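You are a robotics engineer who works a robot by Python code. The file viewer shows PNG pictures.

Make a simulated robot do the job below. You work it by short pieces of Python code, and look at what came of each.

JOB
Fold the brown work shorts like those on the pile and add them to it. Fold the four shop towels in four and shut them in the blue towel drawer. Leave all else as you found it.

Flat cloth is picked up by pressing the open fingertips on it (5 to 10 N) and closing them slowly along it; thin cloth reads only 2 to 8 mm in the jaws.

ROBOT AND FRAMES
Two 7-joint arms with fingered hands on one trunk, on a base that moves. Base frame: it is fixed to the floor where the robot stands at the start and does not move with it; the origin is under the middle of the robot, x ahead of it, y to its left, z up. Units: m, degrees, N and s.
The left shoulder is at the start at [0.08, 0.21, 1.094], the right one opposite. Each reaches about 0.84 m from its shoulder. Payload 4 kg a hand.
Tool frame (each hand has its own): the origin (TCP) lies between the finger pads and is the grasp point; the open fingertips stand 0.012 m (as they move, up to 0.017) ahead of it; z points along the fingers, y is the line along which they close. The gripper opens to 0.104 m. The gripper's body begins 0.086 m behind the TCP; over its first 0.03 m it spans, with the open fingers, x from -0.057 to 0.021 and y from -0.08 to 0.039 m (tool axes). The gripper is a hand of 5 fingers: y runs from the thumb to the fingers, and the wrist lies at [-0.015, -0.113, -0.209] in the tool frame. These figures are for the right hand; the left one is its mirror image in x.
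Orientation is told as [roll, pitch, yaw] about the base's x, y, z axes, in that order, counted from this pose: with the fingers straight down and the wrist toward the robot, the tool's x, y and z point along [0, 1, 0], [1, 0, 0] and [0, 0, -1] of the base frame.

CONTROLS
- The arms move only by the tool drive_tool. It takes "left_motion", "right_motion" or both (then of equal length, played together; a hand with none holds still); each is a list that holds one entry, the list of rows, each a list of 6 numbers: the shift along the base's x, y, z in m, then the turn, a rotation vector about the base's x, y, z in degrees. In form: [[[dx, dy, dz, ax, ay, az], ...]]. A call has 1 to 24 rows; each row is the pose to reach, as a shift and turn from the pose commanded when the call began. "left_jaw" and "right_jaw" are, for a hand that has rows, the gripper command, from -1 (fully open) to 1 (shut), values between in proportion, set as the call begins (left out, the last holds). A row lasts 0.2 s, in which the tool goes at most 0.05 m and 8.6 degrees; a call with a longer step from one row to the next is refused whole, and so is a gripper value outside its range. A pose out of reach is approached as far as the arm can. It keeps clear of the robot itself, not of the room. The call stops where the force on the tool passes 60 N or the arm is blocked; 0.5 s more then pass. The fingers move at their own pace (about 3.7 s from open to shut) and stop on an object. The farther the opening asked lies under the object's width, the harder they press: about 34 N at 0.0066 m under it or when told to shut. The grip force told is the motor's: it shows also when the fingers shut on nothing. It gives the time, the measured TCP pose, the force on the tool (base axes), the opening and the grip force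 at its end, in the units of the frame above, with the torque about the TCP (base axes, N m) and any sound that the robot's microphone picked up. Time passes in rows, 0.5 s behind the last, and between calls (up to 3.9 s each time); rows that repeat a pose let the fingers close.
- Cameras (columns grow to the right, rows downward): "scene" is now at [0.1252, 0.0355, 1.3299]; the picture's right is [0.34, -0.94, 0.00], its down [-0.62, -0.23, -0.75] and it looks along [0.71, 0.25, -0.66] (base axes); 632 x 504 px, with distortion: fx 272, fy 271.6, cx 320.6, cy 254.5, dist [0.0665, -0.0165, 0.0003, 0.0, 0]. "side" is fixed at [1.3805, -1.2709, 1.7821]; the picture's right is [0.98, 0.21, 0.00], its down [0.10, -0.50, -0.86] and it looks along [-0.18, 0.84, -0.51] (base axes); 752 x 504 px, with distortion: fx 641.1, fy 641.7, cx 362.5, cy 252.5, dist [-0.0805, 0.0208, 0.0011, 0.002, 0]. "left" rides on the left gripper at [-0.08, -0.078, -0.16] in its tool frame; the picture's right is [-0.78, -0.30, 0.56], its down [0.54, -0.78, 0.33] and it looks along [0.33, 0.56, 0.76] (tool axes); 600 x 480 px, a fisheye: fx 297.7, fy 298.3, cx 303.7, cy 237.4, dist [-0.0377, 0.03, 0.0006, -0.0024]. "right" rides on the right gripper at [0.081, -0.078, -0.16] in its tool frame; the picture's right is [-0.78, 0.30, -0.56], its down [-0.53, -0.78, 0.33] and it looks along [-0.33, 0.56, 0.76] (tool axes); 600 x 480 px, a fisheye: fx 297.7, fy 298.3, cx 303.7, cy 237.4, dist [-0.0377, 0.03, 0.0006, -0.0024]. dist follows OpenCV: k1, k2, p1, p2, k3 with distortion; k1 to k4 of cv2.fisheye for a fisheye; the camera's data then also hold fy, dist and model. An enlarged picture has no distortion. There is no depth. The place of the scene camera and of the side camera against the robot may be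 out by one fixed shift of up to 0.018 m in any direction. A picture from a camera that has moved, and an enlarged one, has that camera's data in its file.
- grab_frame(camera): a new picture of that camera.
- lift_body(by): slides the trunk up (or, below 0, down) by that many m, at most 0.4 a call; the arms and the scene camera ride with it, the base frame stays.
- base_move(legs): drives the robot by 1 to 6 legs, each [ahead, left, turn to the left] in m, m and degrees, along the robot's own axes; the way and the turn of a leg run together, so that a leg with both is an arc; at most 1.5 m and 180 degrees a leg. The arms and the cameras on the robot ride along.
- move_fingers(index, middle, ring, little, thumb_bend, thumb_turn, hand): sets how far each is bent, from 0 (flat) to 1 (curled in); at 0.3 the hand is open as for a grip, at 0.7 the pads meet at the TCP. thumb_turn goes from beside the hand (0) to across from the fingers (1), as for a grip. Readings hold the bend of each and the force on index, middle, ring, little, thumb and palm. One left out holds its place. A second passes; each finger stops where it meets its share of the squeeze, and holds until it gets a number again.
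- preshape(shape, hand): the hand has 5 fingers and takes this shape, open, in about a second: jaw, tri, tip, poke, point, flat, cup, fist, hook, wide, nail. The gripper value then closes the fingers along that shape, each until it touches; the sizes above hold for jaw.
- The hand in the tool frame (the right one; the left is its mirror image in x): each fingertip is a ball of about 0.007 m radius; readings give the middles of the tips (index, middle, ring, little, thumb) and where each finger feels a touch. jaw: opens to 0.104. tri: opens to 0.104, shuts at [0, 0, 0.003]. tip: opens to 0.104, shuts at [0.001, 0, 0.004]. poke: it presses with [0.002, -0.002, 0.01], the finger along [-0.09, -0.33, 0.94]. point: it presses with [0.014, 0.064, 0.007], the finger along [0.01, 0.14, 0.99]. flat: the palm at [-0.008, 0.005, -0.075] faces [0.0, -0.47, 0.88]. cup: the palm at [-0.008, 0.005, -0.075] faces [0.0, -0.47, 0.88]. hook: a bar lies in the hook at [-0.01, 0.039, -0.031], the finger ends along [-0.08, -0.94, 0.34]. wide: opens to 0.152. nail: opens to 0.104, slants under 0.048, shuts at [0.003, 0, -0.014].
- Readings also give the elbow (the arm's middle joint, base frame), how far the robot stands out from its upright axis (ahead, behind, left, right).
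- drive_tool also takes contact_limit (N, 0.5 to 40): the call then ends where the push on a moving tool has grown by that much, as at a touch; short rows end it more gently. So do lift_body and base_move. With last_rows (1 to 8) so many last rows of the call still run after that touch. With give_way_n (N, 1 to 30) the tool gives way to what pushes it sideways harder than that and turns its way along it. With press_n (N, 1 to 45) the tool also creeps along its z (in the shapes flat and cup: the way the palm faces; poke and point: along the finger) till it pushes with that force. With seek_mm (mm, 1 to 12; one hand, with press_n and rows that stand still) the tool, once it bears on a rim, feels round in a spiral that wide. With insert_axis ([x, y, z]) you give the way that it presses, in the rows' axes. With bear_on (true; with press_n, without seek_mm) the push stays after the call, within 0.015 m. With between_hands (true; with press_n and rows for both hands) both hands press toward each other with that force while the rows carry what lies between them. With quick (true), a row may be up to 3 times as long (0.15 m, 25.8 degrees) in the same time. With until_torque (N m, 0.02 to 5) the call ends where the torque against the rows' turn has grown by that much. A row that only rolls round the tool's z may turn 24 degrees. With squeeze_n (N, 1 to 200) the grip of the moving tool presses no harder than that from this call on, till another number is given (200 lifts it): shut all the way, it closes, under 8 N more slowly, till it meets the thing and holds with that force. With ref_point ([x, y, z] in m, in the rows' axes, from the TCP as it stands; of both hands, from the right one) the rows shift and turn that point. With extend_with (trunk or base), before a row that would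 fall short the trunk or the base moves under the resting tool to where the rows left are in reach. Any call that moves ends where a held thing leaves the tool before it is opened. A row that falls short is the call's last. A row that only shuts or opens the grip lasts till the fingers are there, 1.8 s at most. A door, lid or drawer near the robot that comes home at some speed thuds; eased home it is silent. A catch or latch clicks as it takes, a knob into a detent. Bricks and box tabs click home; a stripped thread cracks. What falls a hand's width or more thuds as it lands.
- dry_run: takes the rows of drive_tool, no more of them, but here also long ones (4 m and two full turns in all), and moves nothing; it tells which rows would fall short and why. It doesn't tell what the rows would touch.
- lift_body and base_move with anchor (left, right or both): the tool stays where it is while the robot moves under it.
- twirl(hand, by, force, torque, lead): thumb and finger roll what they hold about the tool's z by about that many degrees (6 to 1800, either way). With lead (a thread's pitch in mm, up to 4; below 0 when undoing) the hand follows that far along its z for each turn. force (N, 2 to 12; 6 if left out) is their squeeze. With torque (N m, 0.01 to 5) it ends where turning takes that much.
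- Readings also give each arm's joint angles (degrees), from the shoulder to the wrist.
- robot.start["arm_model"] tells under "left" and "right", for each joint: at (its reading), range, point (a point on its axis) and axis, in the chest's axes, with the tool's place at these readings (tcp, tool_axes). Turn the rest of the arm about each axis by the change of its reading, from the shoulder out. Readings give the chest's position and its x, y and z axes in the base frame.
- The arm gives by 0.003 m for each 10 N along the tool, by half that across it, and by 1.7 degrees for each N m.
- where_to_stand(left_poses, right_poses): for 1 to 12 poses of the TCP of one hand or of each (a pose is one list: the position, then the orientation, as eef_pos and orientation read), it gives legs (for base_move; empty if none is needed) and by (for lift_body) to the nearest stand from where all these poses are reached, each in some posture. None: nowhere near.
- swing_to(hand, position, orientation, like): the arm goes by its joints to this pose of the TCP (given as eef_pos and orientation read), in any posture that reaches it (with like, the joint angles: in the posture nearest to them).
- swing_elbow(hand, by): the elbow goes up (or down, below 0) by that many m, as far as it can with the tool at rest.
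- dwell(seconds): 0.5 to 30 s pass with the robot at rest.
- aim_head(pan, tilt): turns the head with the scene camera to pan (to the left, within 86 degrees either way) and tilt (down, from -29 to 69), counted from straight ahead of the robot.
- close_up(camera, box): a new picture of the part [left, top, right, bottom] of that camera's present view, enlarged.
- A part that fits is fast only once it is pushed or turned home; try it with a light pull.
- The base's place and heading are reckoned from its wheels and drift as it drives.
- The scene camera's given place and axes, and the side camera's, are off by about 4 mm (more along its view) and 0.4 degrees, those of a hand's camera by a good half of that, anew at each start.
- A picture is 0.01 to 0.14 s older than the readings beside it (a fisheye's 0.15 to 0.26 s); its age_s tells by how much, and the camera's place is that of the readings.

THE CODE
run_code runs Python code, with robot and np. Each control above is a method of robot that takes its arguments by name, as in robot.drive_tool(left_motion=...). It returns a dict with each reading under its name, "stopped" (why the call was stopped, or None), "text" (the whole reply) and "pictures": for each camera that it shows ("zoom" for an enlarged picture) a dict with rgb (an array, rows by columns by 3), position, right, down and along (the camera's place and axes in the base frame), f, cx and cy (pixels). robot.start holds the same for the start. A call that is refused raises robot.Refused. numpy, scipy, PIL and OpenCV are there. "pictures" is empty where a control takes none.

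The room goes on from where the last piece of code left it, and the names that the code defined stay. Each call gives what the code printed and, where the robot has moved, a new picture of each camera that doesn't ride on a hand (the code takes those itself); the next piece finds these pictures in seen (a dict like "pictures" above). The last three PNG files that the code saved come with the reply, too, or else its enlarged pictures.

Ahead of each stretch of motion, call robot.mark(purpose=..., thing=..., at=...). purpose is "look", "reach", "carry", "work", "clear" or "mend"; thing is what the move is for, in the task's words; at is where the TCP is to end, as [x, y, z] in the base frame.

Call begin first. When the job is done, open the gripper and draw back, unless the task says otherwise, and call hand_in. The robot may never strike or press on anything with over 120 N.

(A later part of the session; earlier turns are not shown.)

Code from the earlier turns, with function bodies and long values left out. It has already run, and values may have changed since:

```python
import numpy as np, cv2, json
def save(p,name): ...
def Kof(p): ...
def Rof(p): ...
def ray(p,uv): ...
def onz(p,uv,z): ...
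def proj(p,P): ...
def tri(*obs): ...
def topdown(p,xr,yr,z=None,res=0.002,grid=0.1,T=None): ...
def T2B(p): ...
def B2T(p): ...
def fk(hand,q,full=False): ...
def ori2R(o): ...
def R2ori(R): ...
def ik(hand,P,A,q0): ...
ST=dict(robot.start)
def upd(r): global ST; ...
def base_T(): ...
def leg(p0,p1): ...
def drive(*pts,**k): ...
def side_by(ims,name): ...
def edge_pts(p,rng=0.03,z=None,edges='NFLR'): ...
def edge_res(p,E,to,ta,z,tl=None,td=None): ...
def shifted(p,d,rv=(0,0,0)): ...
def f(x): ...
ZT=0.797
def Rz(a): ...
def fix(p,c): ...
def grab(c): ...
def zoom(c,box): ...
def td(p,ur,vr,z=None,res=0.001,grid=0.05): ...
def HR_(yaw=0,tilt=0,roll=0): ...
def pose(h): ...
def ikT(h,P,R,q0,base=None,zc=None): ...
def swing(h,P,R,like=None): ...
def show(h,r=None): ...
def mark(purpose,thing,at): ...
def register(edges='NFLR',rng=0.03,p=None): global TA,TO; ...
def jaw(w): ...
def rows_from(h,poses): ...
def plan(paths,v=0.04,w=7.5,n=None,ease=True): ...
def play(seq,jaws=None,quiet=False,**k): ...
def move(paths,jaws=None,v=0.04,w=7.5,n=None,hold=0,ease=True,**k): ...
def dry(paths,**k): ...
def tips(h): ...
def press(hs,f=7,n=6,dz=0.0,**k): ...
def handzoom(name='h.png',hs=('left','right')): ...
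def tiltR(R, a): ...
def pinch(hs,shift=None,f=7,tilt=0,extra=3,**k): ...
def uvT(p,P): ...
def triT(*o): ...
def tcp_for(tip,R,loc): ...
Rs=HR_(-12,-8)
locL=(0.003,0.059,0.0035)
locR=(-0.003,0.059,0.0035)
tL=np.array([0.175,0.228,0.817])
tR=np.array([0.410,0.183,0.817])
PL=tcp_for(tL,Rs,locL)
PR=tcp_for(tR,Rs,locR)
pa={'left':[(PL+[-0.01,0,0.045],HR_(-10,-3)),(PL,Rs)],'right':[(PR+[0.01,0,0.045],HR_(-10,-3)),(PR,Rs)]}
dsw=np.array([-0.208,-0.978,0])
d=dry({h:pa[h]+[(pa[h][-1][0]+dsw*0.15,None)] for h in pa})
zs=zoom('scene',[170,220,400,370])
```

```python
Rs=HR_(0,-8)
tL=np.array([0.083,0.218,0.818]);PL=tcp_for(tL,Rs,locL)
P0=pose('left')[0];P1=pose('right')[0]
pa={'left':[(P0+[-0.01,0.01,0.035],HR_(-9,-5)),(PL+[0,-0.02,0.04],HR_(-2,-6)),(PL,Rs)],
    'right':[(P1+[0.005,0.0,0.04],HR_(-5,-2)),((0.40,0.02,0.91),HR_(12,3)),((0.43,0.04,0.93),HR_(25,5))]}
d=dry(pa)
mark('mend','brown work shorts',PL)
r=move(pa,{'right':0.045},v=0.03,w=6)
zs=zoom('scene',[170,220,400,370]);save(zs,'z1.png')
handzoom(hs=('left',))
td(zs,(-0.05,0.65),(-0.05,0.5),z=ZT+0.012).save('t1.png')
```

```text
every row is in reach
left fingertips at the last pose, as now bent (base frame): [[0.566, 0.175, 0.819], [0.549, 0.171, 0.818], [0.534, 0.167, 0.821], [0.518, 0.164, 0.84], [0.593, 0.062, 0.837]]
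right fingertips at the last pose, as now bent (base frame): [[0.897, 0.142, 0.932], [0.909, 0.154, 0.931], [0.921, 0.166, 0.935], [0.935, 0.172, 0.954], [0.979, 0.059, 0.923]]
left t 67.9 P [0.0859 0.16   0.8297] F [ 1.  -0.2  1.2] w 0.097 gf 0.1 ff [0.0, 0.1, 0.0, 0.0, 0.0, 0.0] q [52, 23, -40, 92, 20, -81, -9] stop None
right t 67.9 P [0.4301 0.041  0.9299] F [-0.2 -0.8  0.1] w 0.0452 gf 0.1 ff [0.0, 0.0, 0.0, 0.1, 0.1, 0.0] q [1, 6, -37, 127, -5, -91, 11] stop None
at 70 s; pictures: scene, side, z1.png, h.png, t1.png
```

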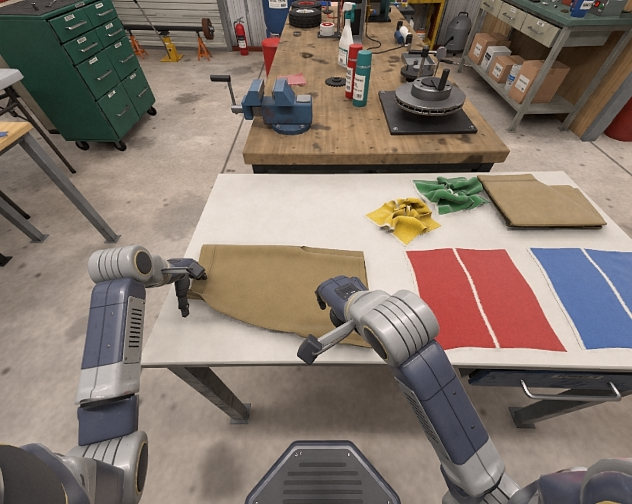

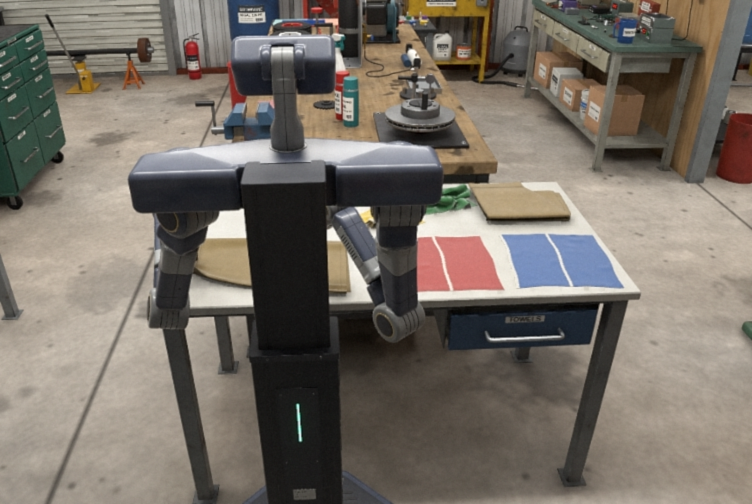

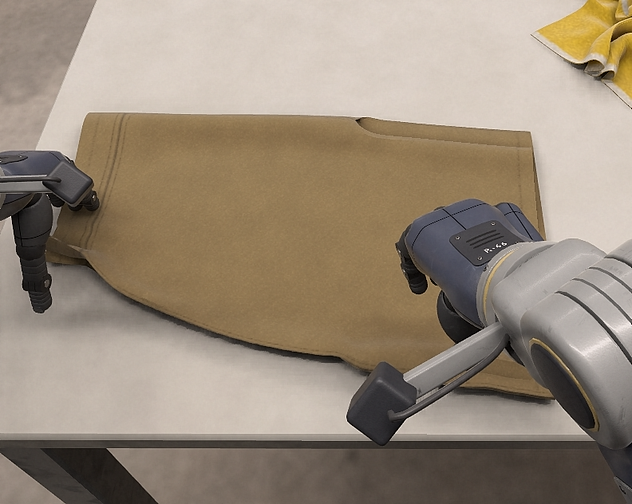

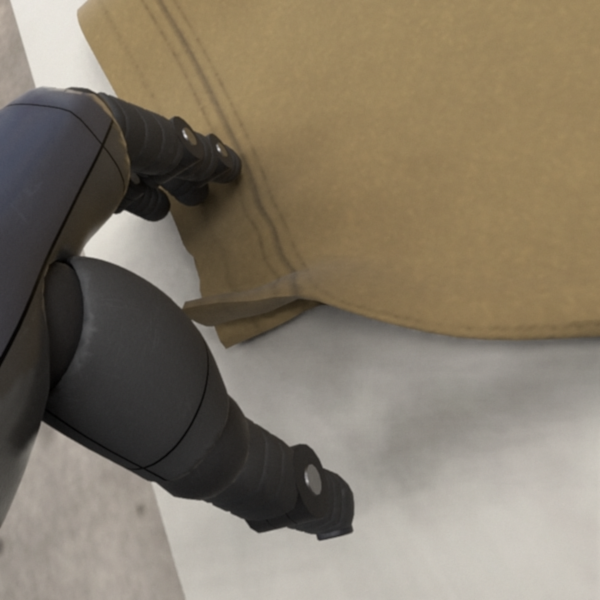

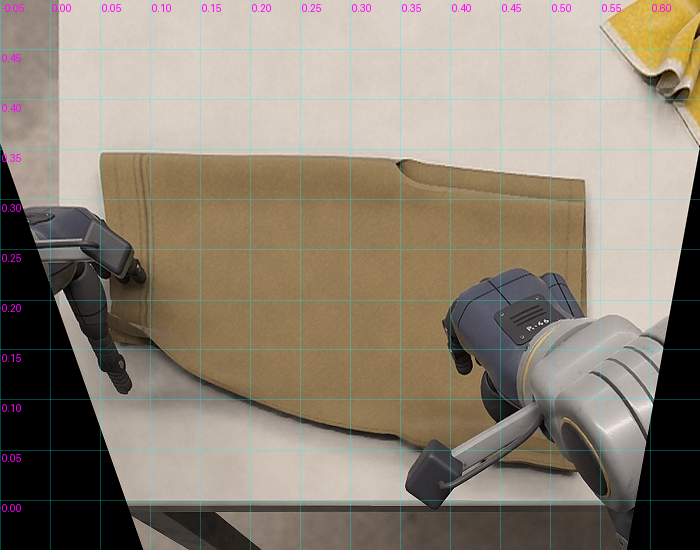

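```python
P0=pose('left')[0]
mark('mend','brown work shorts',P0+[0,-0.085,0])
seq=plan({'left':[(P0+[-0.002,-0.03,-0.001],None),(P0+[-0.004,-0.085,-0.002],None)]},v=0.014)
r=play(seq)
mark('clear','brown work shorts',(-0.10,0.06,0.94))
r=move({'left':[(P0+[-0.02,-0.10,0.04],HR_(0,0)),((-0.10,0.06,0.94),HR_(0,15))]},{'left':0.07})
zs=zoom('scene',[170,220,400,370]);save(zs,'z1.png')
q=ST['right_joint angles'];b=(0.37,-0.12,90)
for P,R in [((0.42,0.25,0.93),HR_(25,5)),((0.2,0.25,0.9),HR_(70,0)),((0.075,0.25,0.82),HR_(90,-2)),((0.13,0.25,0.92),HR_(90,5)),((0.29,0.25,0.99),HR_(90,20)),((0.43,0.25,0.93),HR_(90,40)),((0.50,0.25,0.85),HR_(90,50))]:
    o=ikT('right',P,R,q,b);q=o[0];print(P,o)
```

```text
left t 72.9 P [0.0826 0.0748 0.828 ] F [0.7 0.4 0.5] w 0.097 gf 0.1 ff [0.0, 0.0, 0.0, 0.0, 0.1, 0.0] q [63, 7, -36, 108, 16, -87, -23] stop None
left t 75.4 P [-0.1011  0.0606  0.9393] F [1.1 1.6 0.3] w 0.0676 gf 0.1 ff [0.0, 0.0, 0.1, 0.1, 0.1, 0.0] q [80, 26, -20, 98, 52, -88, -45] stop None
(0.42, 0.25, 0.93) (array([  5.,   3., -33., 130.,  -1., -90.,   3.]), np.float64(0.0), np.float64(0.0), array([ 0.59, -0.05,  0.91]))
(0.2, 0.25, 0.9) (array([-20.,  33., -35.,  90.,  27., -81.,  -9.]), np.float64(0.0), np.float64(0.0), array([0.54, 0.1 , 0.95]))
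(0.075, 0.25, 0.82) (array([-40.,  50., -32.,  46.,  42., -61., -32.]), np.float64(0.0), np.float64(0.0), array([0.45, 0.13, 1.01]))
(0.13, 0.25, 0.92) (array([-28.,  44., -30.,  74.,  42., -76., -29.]), np.float64(0.0), np.float64(0.0), array([0.5 , 0.13, 0.99]))
(0.29, 0.25, 0.99) (array([ -6.,  27., -18., 105.,  58., -93., -42.]), np.float64(0.0), np.float64(0.0), array([0.57, 0.08, 0.94]))
(0.43, 0.25, 0.93) (array([  13.,   10.,   -1.,   96.,   81., -106.,  -77.]), np.float64(0.0), np.float64(0.0), array([ 0.59, -0.01,  0.91]))
(0.5, 0.25, 0.85) (array([  39.,   12.,  -16.,   71.,   87., -113.,  -99.]), np.float64(0.0), np.float64(0.0), array([ 0.61, -0.01,  0.92]))
at 75 s; pictures: scene, side, z1.png
```

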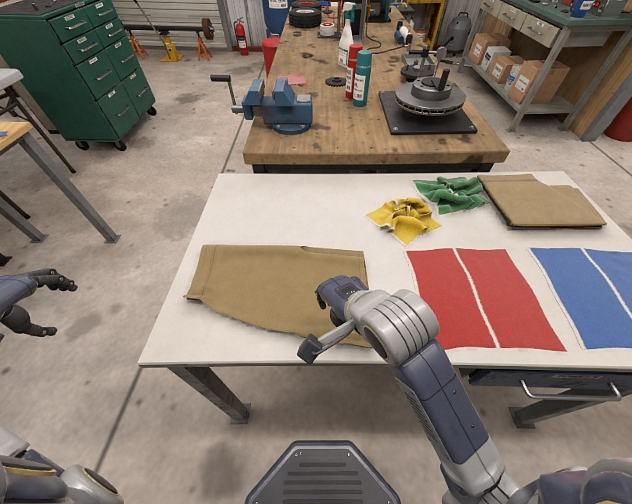

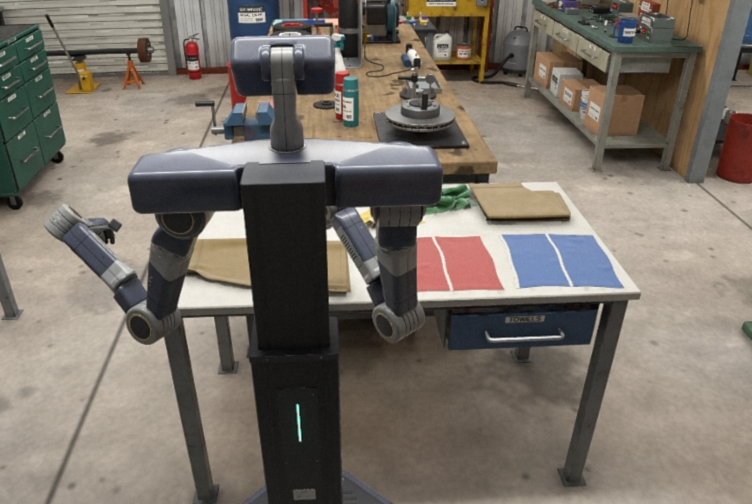

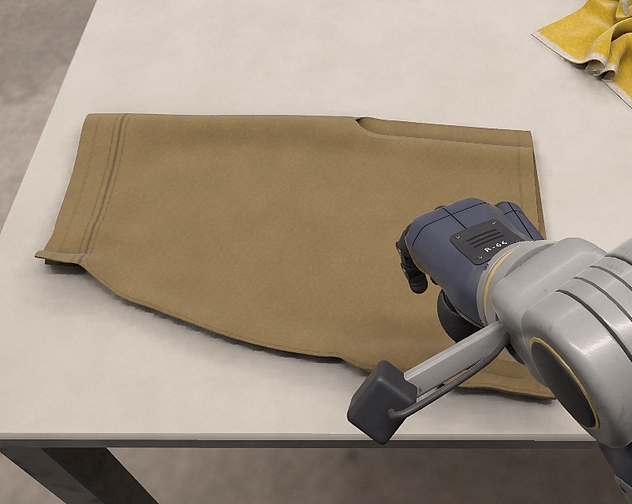

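```python
mark('reach','brown work shorts',(0.076,0.243,0.83))
drive((0.42,-0.10,94))
register()
pa={'right':[((0.20,0.25,0.90),HR_(70,0)),((0.085,0.244,0.865),HR_(90,-4))]}
dry({'right':pa['right']+[((0.076,0.243,0.815),HR_(90,-5)),((0.13,0.25,0.92),HR_(90,5)),((0.29,0.25,0.99),HR_(90,20)),((0.43,0.25,0.93),HR_(90,40)),((0.50,0.25,0.85),HR_(90,50))]})
r=move(pa,{'right':0.05})
pr=grab('right');pl=grab('left');ps=grab('scene')
side_by([pl,pr],'h.png')
side_by([td(p,(-0.02,0.3),(0.05,0.42),z=ZT+0.010,res=0.0007) for p in (pl,pr)],'t1.png')
td(ps,(-0.05,0.65),(-0.05,0.5),z=ZT+0.010).save('t2.png')
```

```text
base [[0.227, -0.016, 3.627]] [ 0.4233 -0.1053 93.9732] None
reg [0.001  0.0018] -0.05930992973711668 {'N': 0, 'F': 60, 'L': 35, 'R': 0} 0.00041562440592699673
reg [-0.0002  0.0003] -0.026450640440768895 {'N': 4, 'F': 58, 'L': 35, 'R': 0} 0.0004743613431921756
every row is in reach
right fingertips at the last pose, as now bent (base frame): [[0.929, 0.313, 0.871], [0.924, 0.329, 0.871], [0.922, 0.346, 0.873], [0.926, 0.363, 0.883], [0.965, 0.33, 0.825]]
right t 80.3 P [0.0851 0.244  0.8653] F [-0.3  0.6 -1.2] w 0.0494 gf 0.1 ff [0.1, 0.0, 0.0, 0.0, 0.0, 0.0] q [-39, 56, -39, 48, 43, -65, -21] stop None
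at 80 s; pictures: scene, side, h.png, t1.png, t2.png
```

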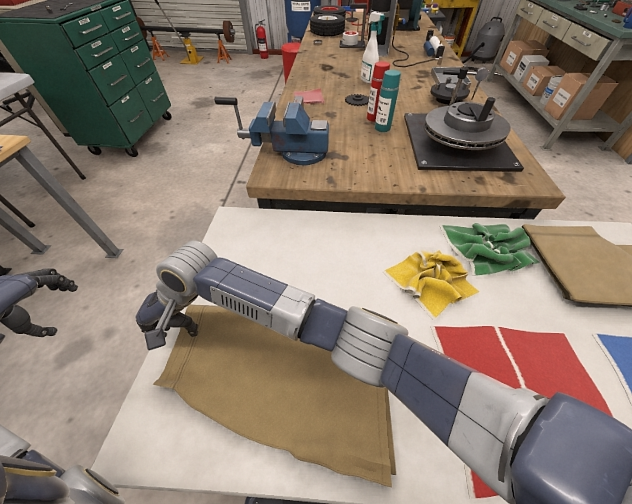

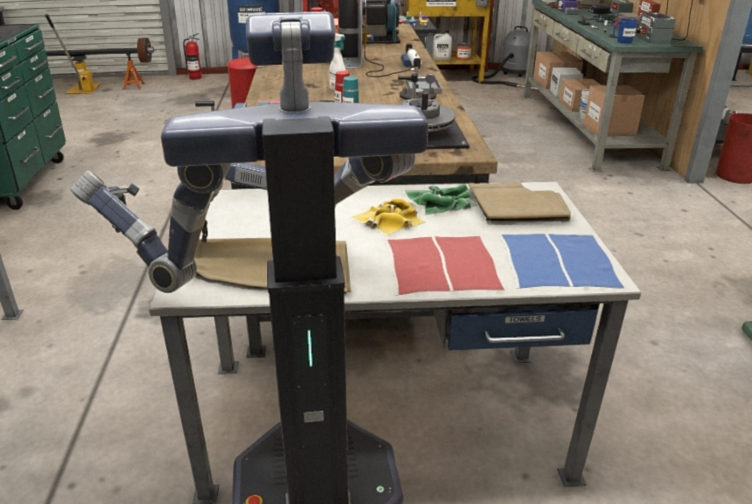

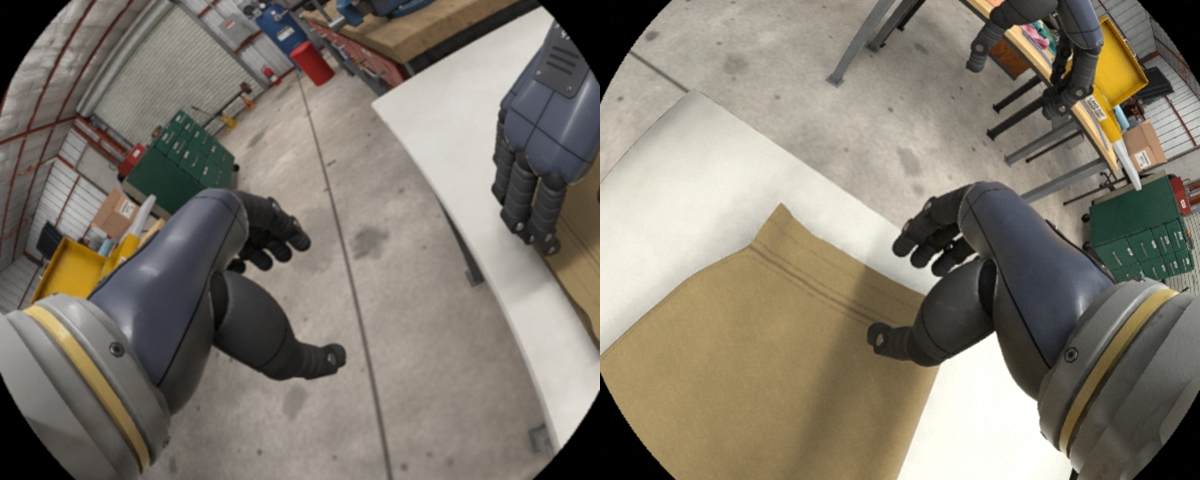

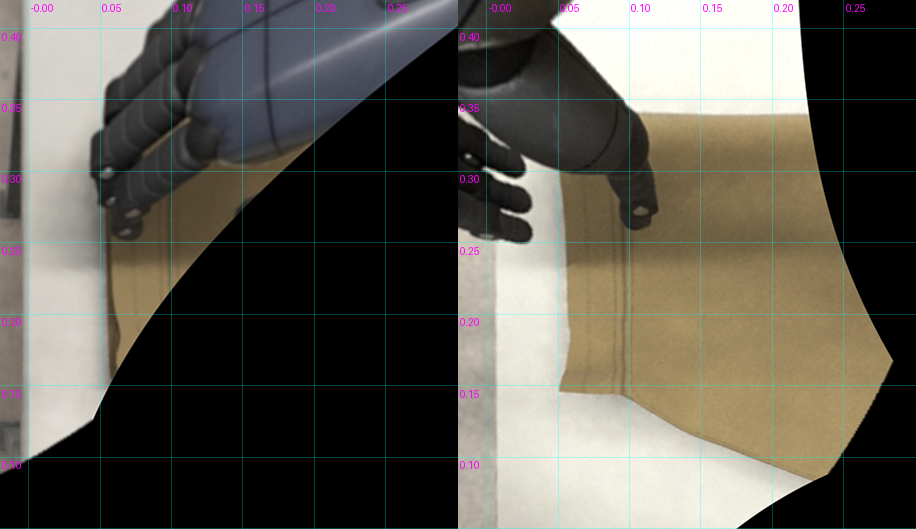

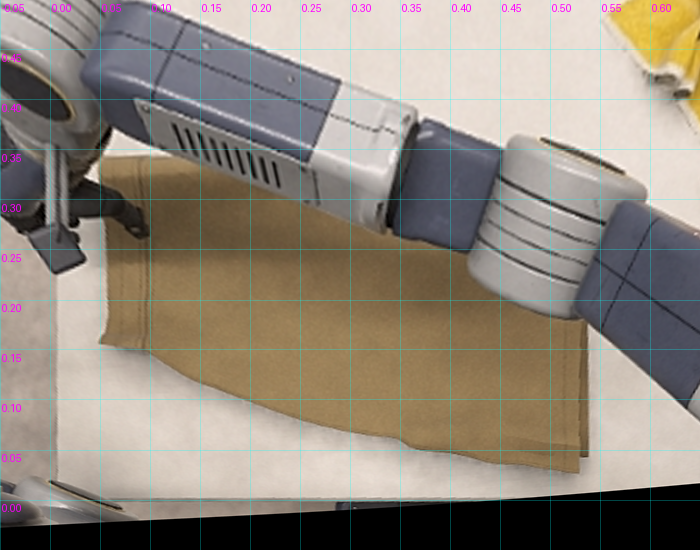

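```python
mark('reach','brown work shorts',(0.080,0.238,0.815))
r=move({'right':[((0.080,0.238,0.821),HR_(90,-5))]},v=0.02)
mark('work','brown work shorts',(0.102,0.238,0.815))
r=press(['right'],7,n=5)
print(tips('right'))
a=zoom('right',[160,170,410,390])
r=pinch(['right'],-1,tilt=-2)
print(tips('right'))
pl=grab('left');c=uvT(pl,pose('right')[0])
side_by([a,zoom('right',[160,170,410,390]),zoom('left',[min(c[0]-60,480),c[1]-60,min(c[0]+60,600),c[1]+60])],'h.png')
```

```text
right t 82.0 P [0.0804 0.238  0.8203] F [ 0.1 -0.4 -1.5] w 0.0494 gf 0.0 ff [0.0, 0.0, 0.1, 0.0, 0.0, 0.0] q [-42, 55, -39, 41, 43, -59, -23] stop None
right t 83.5 P [0.08   0.2383 0.8138] F [-0.1 -1.1  7.2] w 0.0491 gf 0.1 ff [6.1, 0.4, 0.1, 0.0, 0.0, 0.0] q [-42, 54, -38, 40, 43, -57, -24] stop None
[[0.0508 0.2328 0.8077]
 [0.0481 0.2495 0.8072]
 [0.0469 0.2657 0.8109]
 [0.0454 0.2818 0.8237]
 [0.1135 0.238  0.8131]]
right t 86.4 P [0.1019 0.2388 0.8142] F [0.4 0.3 6.5] w 0.0 gf 33.5 ff [0.0, 0.0, 0.0, 0.0, 0.0, 0.0] q [-40, 52, -40, 45, 41, -62, -22] stop None
[[0.0968 0.2333 0.8095]
 [0.0974 0.2495 0.8094]
 [0.1011 0.2664 0.8133]
 [0.0997 0.2815 0.826 ]
 [0.1162 0.2393 0.8123]]
at 87 s; pictures: scene, side, h.png
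```

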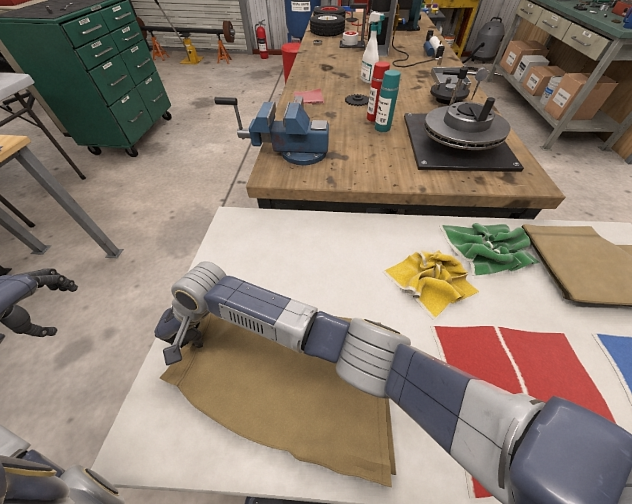

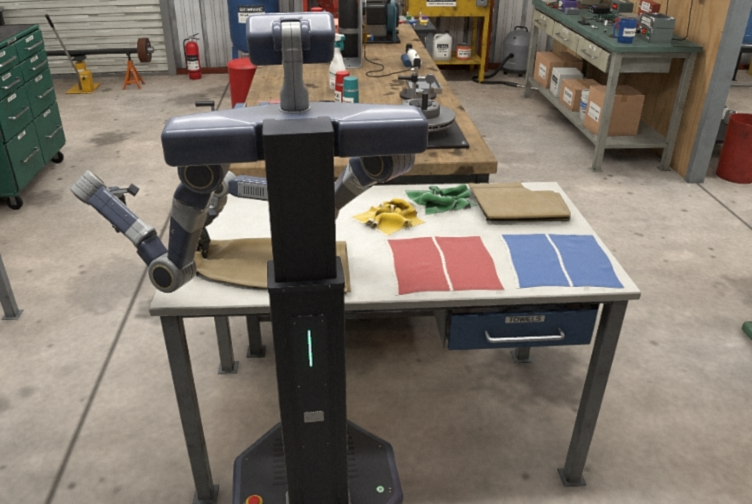

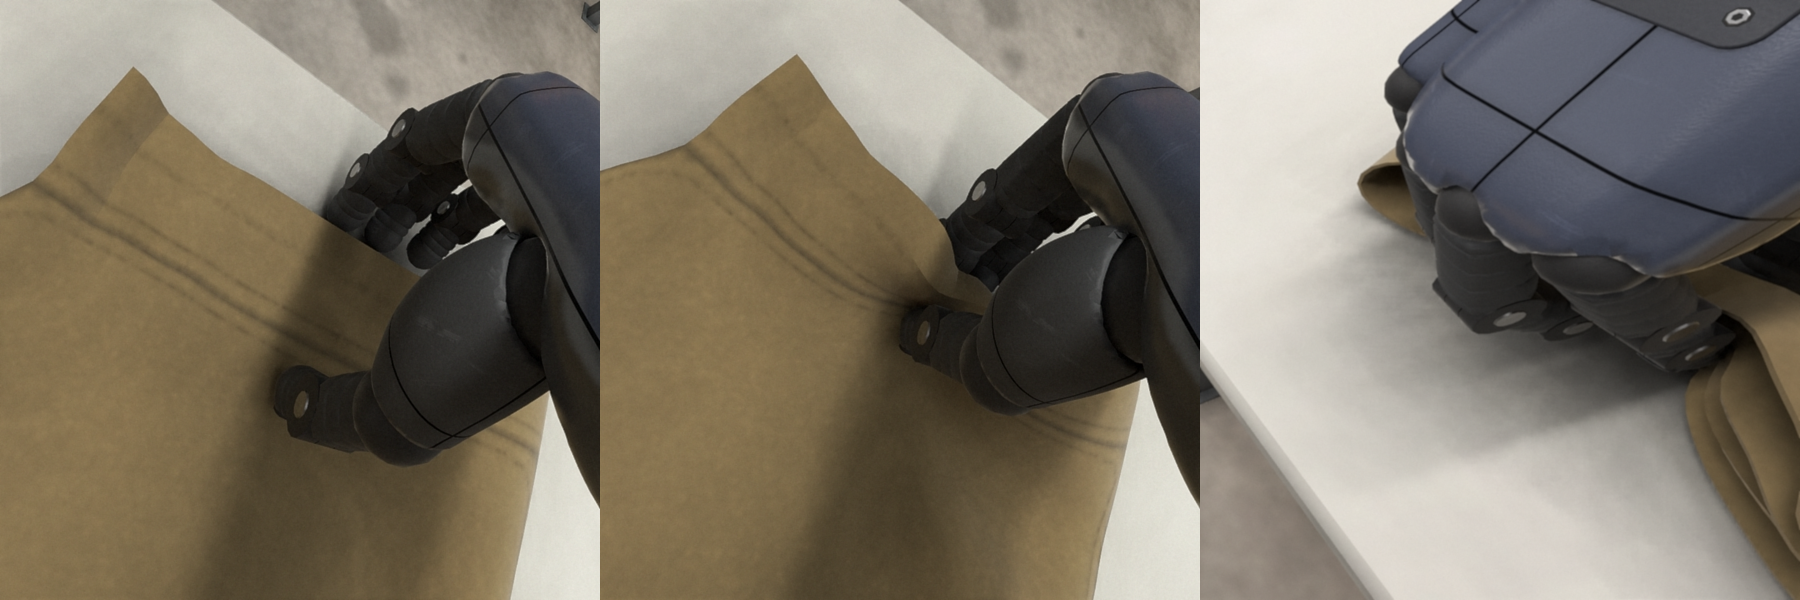

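```python
ZT=0.800;HS=np.array([0,0,-0.004])
mark('work','brown work shorts',(0.49,0.24,0.85))
r=move({'right':[((0.108,0.239,0.85),HR_(90,0)),((0.135,0.24,0.905),HR_(90,8))]},v=0.025)
pl=grab('left');c=uvT(pl,pose('right')[0]-[0,0,0.04]);print(c)
side_by([zoom('right',[160,170,410,390]),zoom('left',[450,120,600,330])],'h.png')
save(zoom('side',[150,160,330,310]),'z2.png')
save(zoom('scene',[110,270,330,470]),'z1.png')
```

```text
right t 88.4 P [0.1366 0.2399 0.9012] F [ 0.5 -0.1 -2.5] w 0.0 gf 34.1 ff [0.0, 0.0, 0.0, 0.0, 0.0, 0.0] q [-26, 42, -37, 75, 42, -67, -23] stop None
[622.2931 188.7338]
at 93 s; pictures: scene, side, h.png, z2.png, z1.png
```

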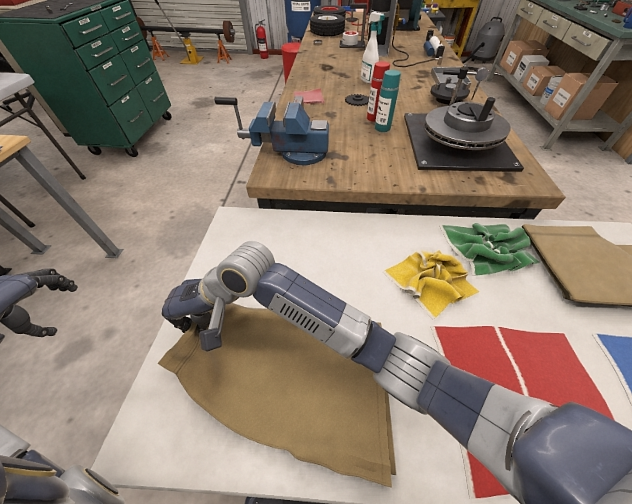

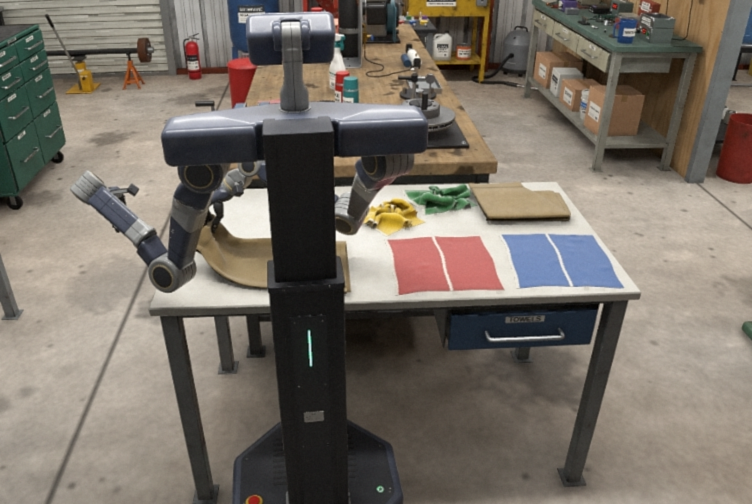

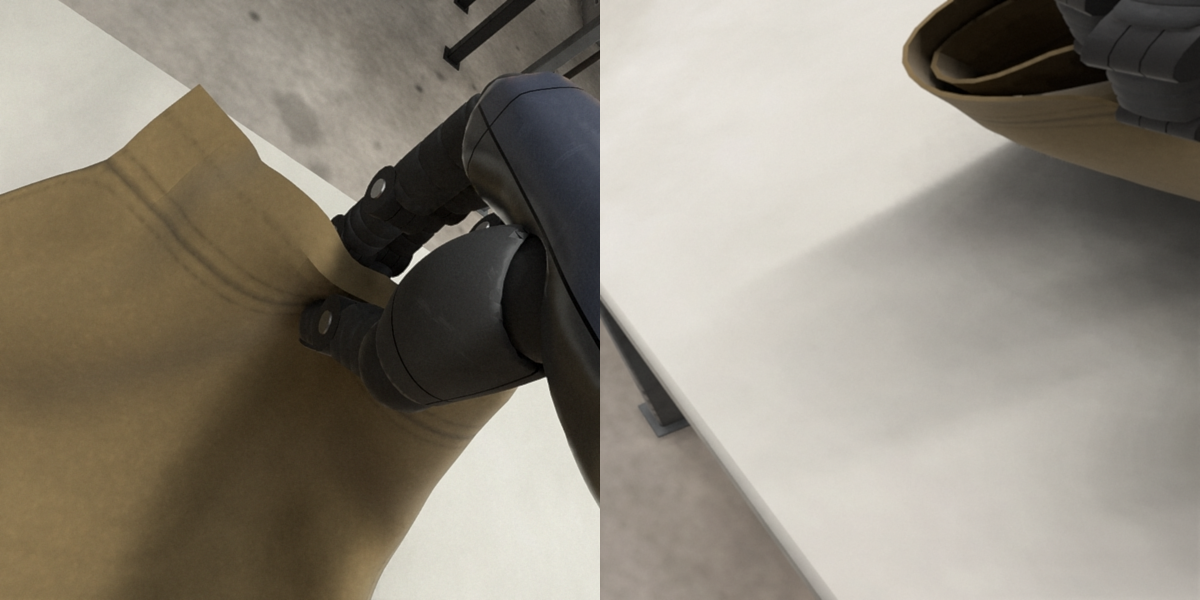

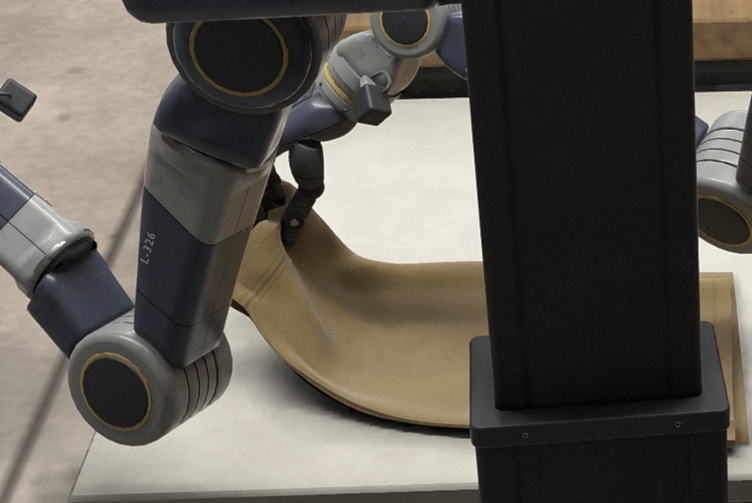

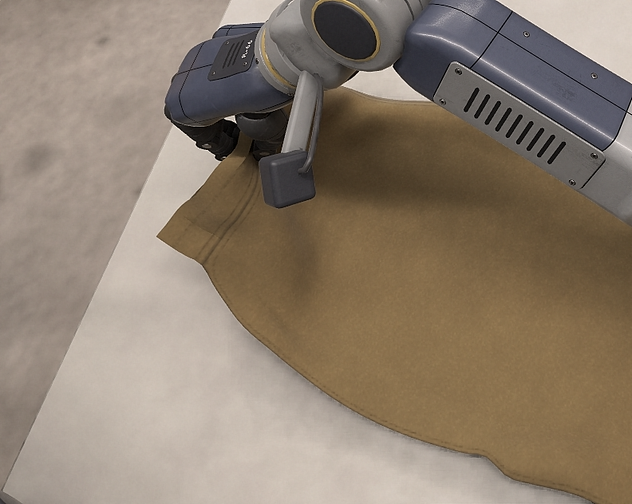

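```python
pa={'right':[((0.20,0.24,0.968),HR_(90,18)),((0.31,0.24,1.0),HR_(90,30)),((0.43,0.24,0.962),HR_(90,42)),((0.50,0.24,0.895),HR_(90,48)),((0.52,0.24,0.86),HR_(90,50))]}
d=dry(pa)
if 'every row is in reach' in d['text']:
    r=move(pa,v=0.032,w=5)
    zs=zoom('scene',[180,270,480,504]);save(zs,'z1.png')
    td(zs,(0.15,0.75),(-0.05,0.45),z=ZT+0.015).save('t1.png')
    side_by([grab('right'),zoom('side',[290,190,450,310])],'h.png')
```

```text
every row is in reach
right fingertips at the last pose, as now bent (base frame): [[0.964, 0.311, 0.861], [0.96, 0.327, 0.861], [0.962, 0.346, 0.86], [0.966, 0.364, 0.868], [0.975, 0.321, 0.849]]
right t 102.0 P [0.5205 0.239  0.8601] F [-1.  -3.6 -0.6] w 0.0 gf 34.0 ff [0.0, 0.0, 0.0, 0.1, 0.0, 0.0] q [31, 2, -1, 83, 84, -116, -97] stop None
at 102 s; pictures: scene, side, z1.png, t1.png, h.png
```

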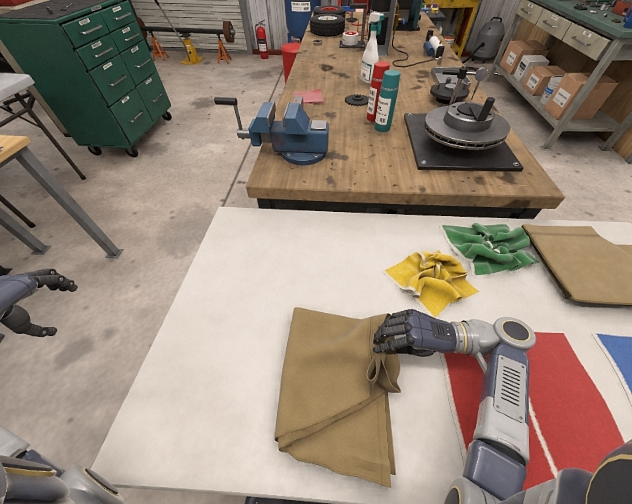

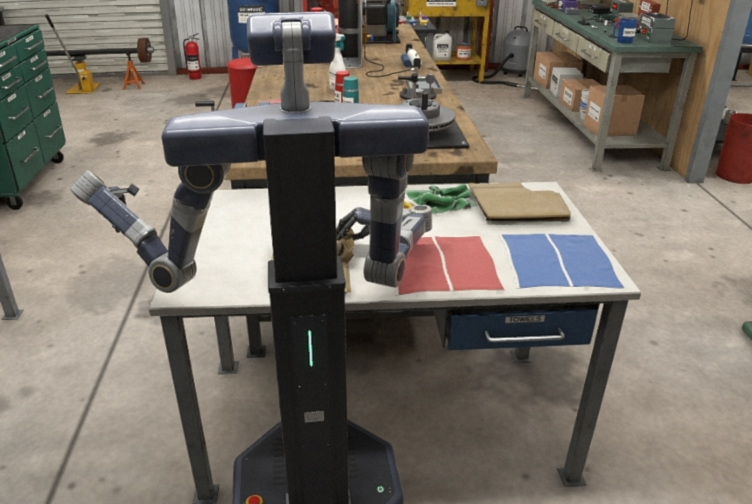

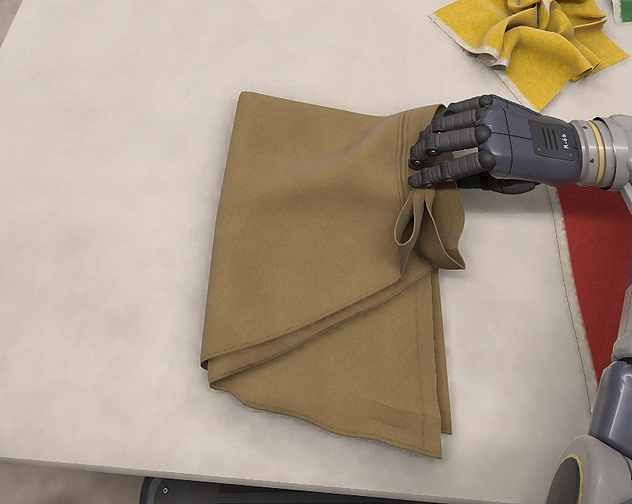

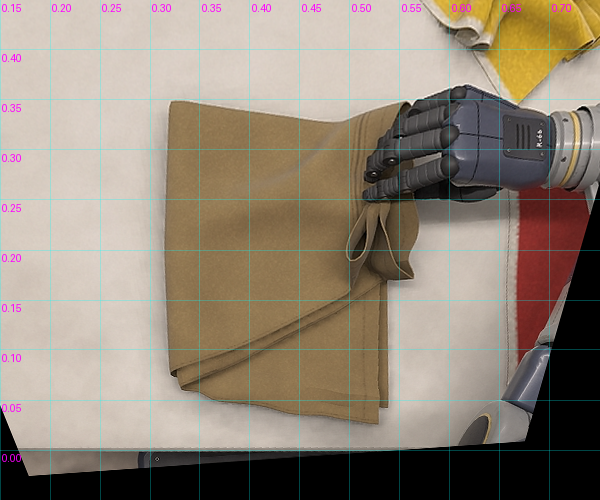

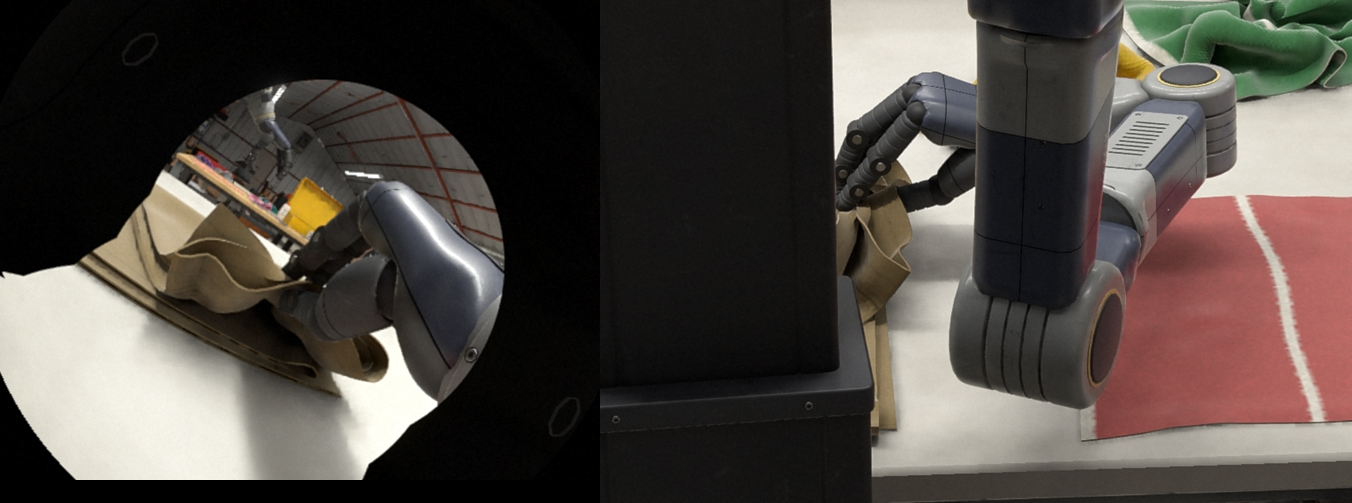

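```python
mark('work','brown work shorts',(0.53,0.24,0.843))
r=move({'right':[((0.530,0.241,0.843),HR_(90,40))]},v=0.015,w=4)
mark('clear','brown work shorts',(0.60,0.20,0.90))
P0,Rr=pose('right')
seq=plan({'right':[((0.56,0.238,0.837),HR_(90,18)),((0.615,0.232,0.829),HR_(90,0)),((0.625,0.225,0.875),HR_(88,-4))]},v=0.018,w=5)
seq['right']=[(P0,Rr)]*5+seq['right']
r=play(seq,{'right':0.04})
zs=zoom('scene',[220,270,480,504]);save(zs,'z1.png')
td(zs,(0.15,0.75),(-0.05,0.45),z=ZT+0.015).save('t1.png')
side_by([grab('right'),zoom('right',[60,120,330,390])],'h.png')
```

```text
right t 103.6 P [0.5295 0.2411 0.8426] F [-1.1 -2.7 -0.9] w 0.0 gf 34.0 ff [0.0, 0.0, 0.0, 0.0, 0.1, 0.1] q [30, 3, -1, 87, 75, -114, -97] stop None
right t 108.8 P [0.6249 0.2259 0.8745] F [ 1.  -0.4  1.6] w 0.0408 gf 0.0 ff [0.0, 0.1, 0.0, 0.1, 0.0, 0.1] q [85, 18, -68, 114, 57, -115, -74] stop None
at 109 s; pictures: scene, side, z1.png, t1.png, h.png
```

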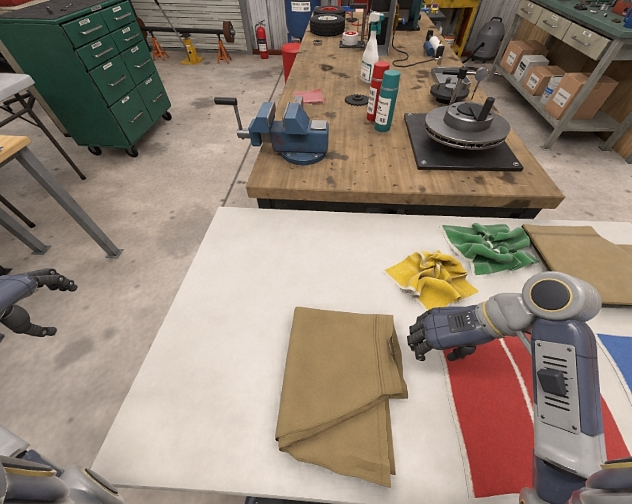

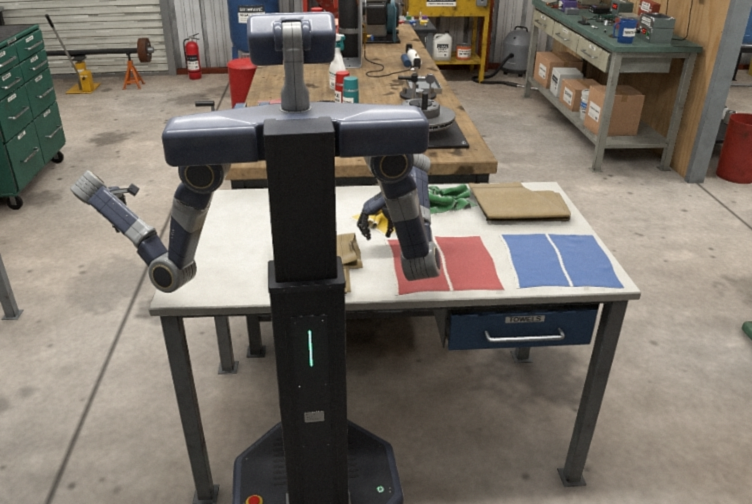

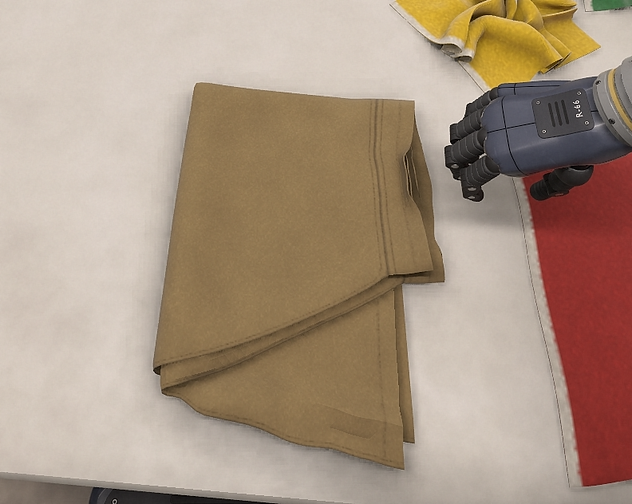

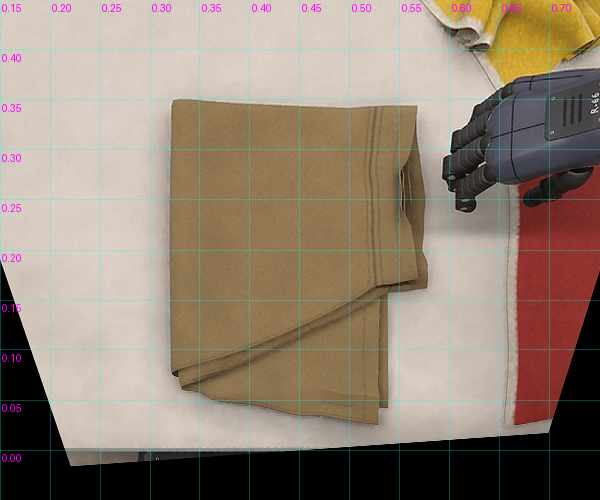

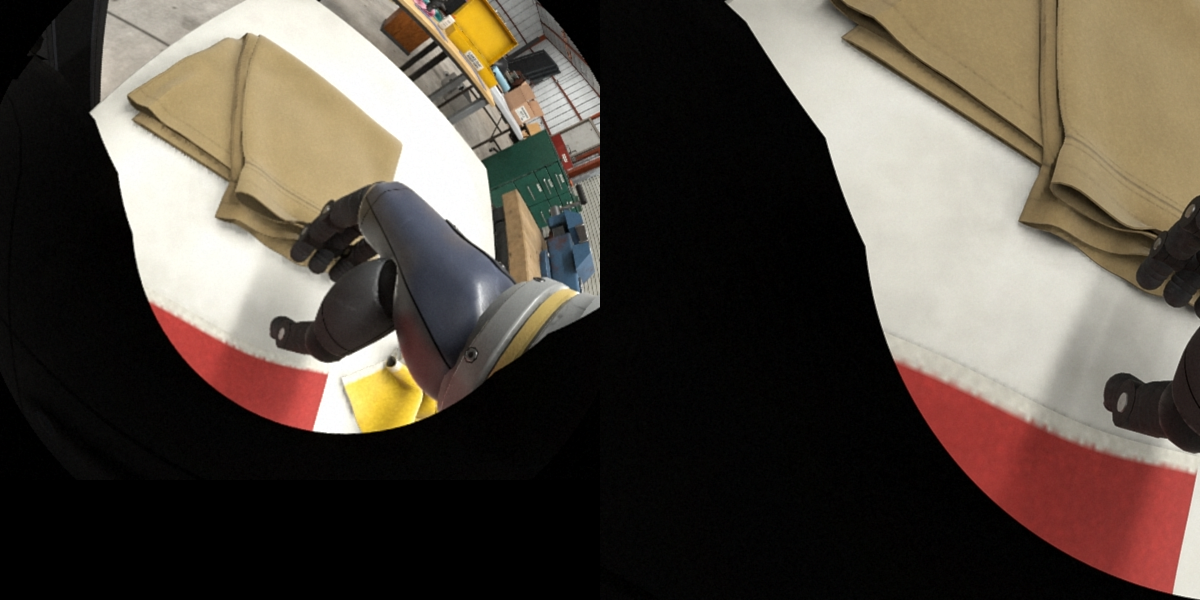

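```python
def rob2T(p,b=None):
    b=base_T() if b is None else b
    q=Rz(np.radians(b[2]))@np.array(p,float);return q+[b[0],b[1],0]
def HRr(yaw=0,tilt=0,roll=0): return HR_(base_T()[2]-90+yaw,tilt,roll)
mark('reach','brown work shorts',(0.335,0.21,0.83))
drive((0.41,-0.42,90))
pa={'right':[(rob2T((0.50,-0.15,0.92)),HRr(45,5)),(rob2T((0.62,-0.11,0.92)),HRr(12,12))],
    'left':[(rob2T((0.50,0.30,0.93)),HRr(-8,14)),(rob2T((0.62,0.11,0.92)),HRr(-12,12))]}
d=dry(pa)
if 'every row is in reach' in d['text']:
    move(pa,{'left':0.058,'right':0.058},v=0.045,w=8)
    drive((-0.44,0.20,0),(-0.37,0.21,0))
    register()
    print(base_T());show('left');show('right')
    zs=zoom('scene',[200,170,440,380]);save(zs,'z1.png')
    pl,pr=grab('left'),grab('right');side_by([pl,pr],'h.png')
    side_by([td(p,(0.2,0.65),(-0.05,0.45),z=ZT+0.015) for p in (zs,pl,pr)],'t1.png')
```

```text
base [[-0.313, 0.023, -4.059]] [ 0.4081 -0.424  90.059 ] None
every row is in reach
left fingertips at the last pose, as now bent (base frame): [[0.772, 0.255, 0.925], [0.755, 0.254, 0.926], [0.74, 0.253, 0.93], [0.724, 0.25, 0.943], [0.773, 0.172, 0.909]]
right fingertips at the last pose, as now bent (base frame): [[0.962, 0.297, 0.923], [0.977, 0.306, 0.923], [0.991, 0.313, 0.927], [1.005, 0.32, 0.939], [0.993, 0.253, 0.912]]
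right t 114.5 P [0.518  0.1944 0.9202] F [-1.  -0.8 -0.4] w 0.0569 gf 0.0 ff [0.0, 0.1, 0.0, 0.0, 0.0, 0.1] q [26, 40, -51, 88, 17, -65, 19] stop None
left t 114.5 P [0.2972 0.1945 0.9202] F [-0.8  0.4  0.2] w 0.0572 gf 0.0 ff [0.1, 0.1, 0.0, 0.0, 0.0, 0.1] q [22, 37, -44, 88, 14, -66, 15] stop None
base [[-0.175, 1.157, -90.059], [0.07, 0.01, 0.0]] [-0.3804  0.2067  0.559 ] None
reg [-0.0012  0.001 ] -0.10687706988683499 {'N': 56, 'F': 58, 'L': 15, 'R': 20} 0.0006956845962359237
reg [-0.0001 -0.0001] 0.000866602192065449 {'N': 53, 'F': 61, 'L': 14, 'R': 20} 0.0005446479319308334
[-0.3799  0.2047  0.665 ]
left t 121.7 P [0.2392 0.3265 0.9208] F [ 2.   1.1 -0.4] w 0.0572 gf 0.0 ff [0.1, 0.0, 0.0, 0.0, 0.1, 0.0] q [22, 37, -43, 88, 14, -66, 15] stop None
right t 121.7 P [0.2421 0.106  0.9211] F [ 0.9  0.6 -0.4] w 0.0569 gf 0.0 ff [0.1, 0.0, 0.0, 0.0, 0.0, 0.0] q [26, 40, -51, 88, 17, -65, 19] stop None
at 122 s; pictures: scene, side, z1.png, h.png, t1.png
```

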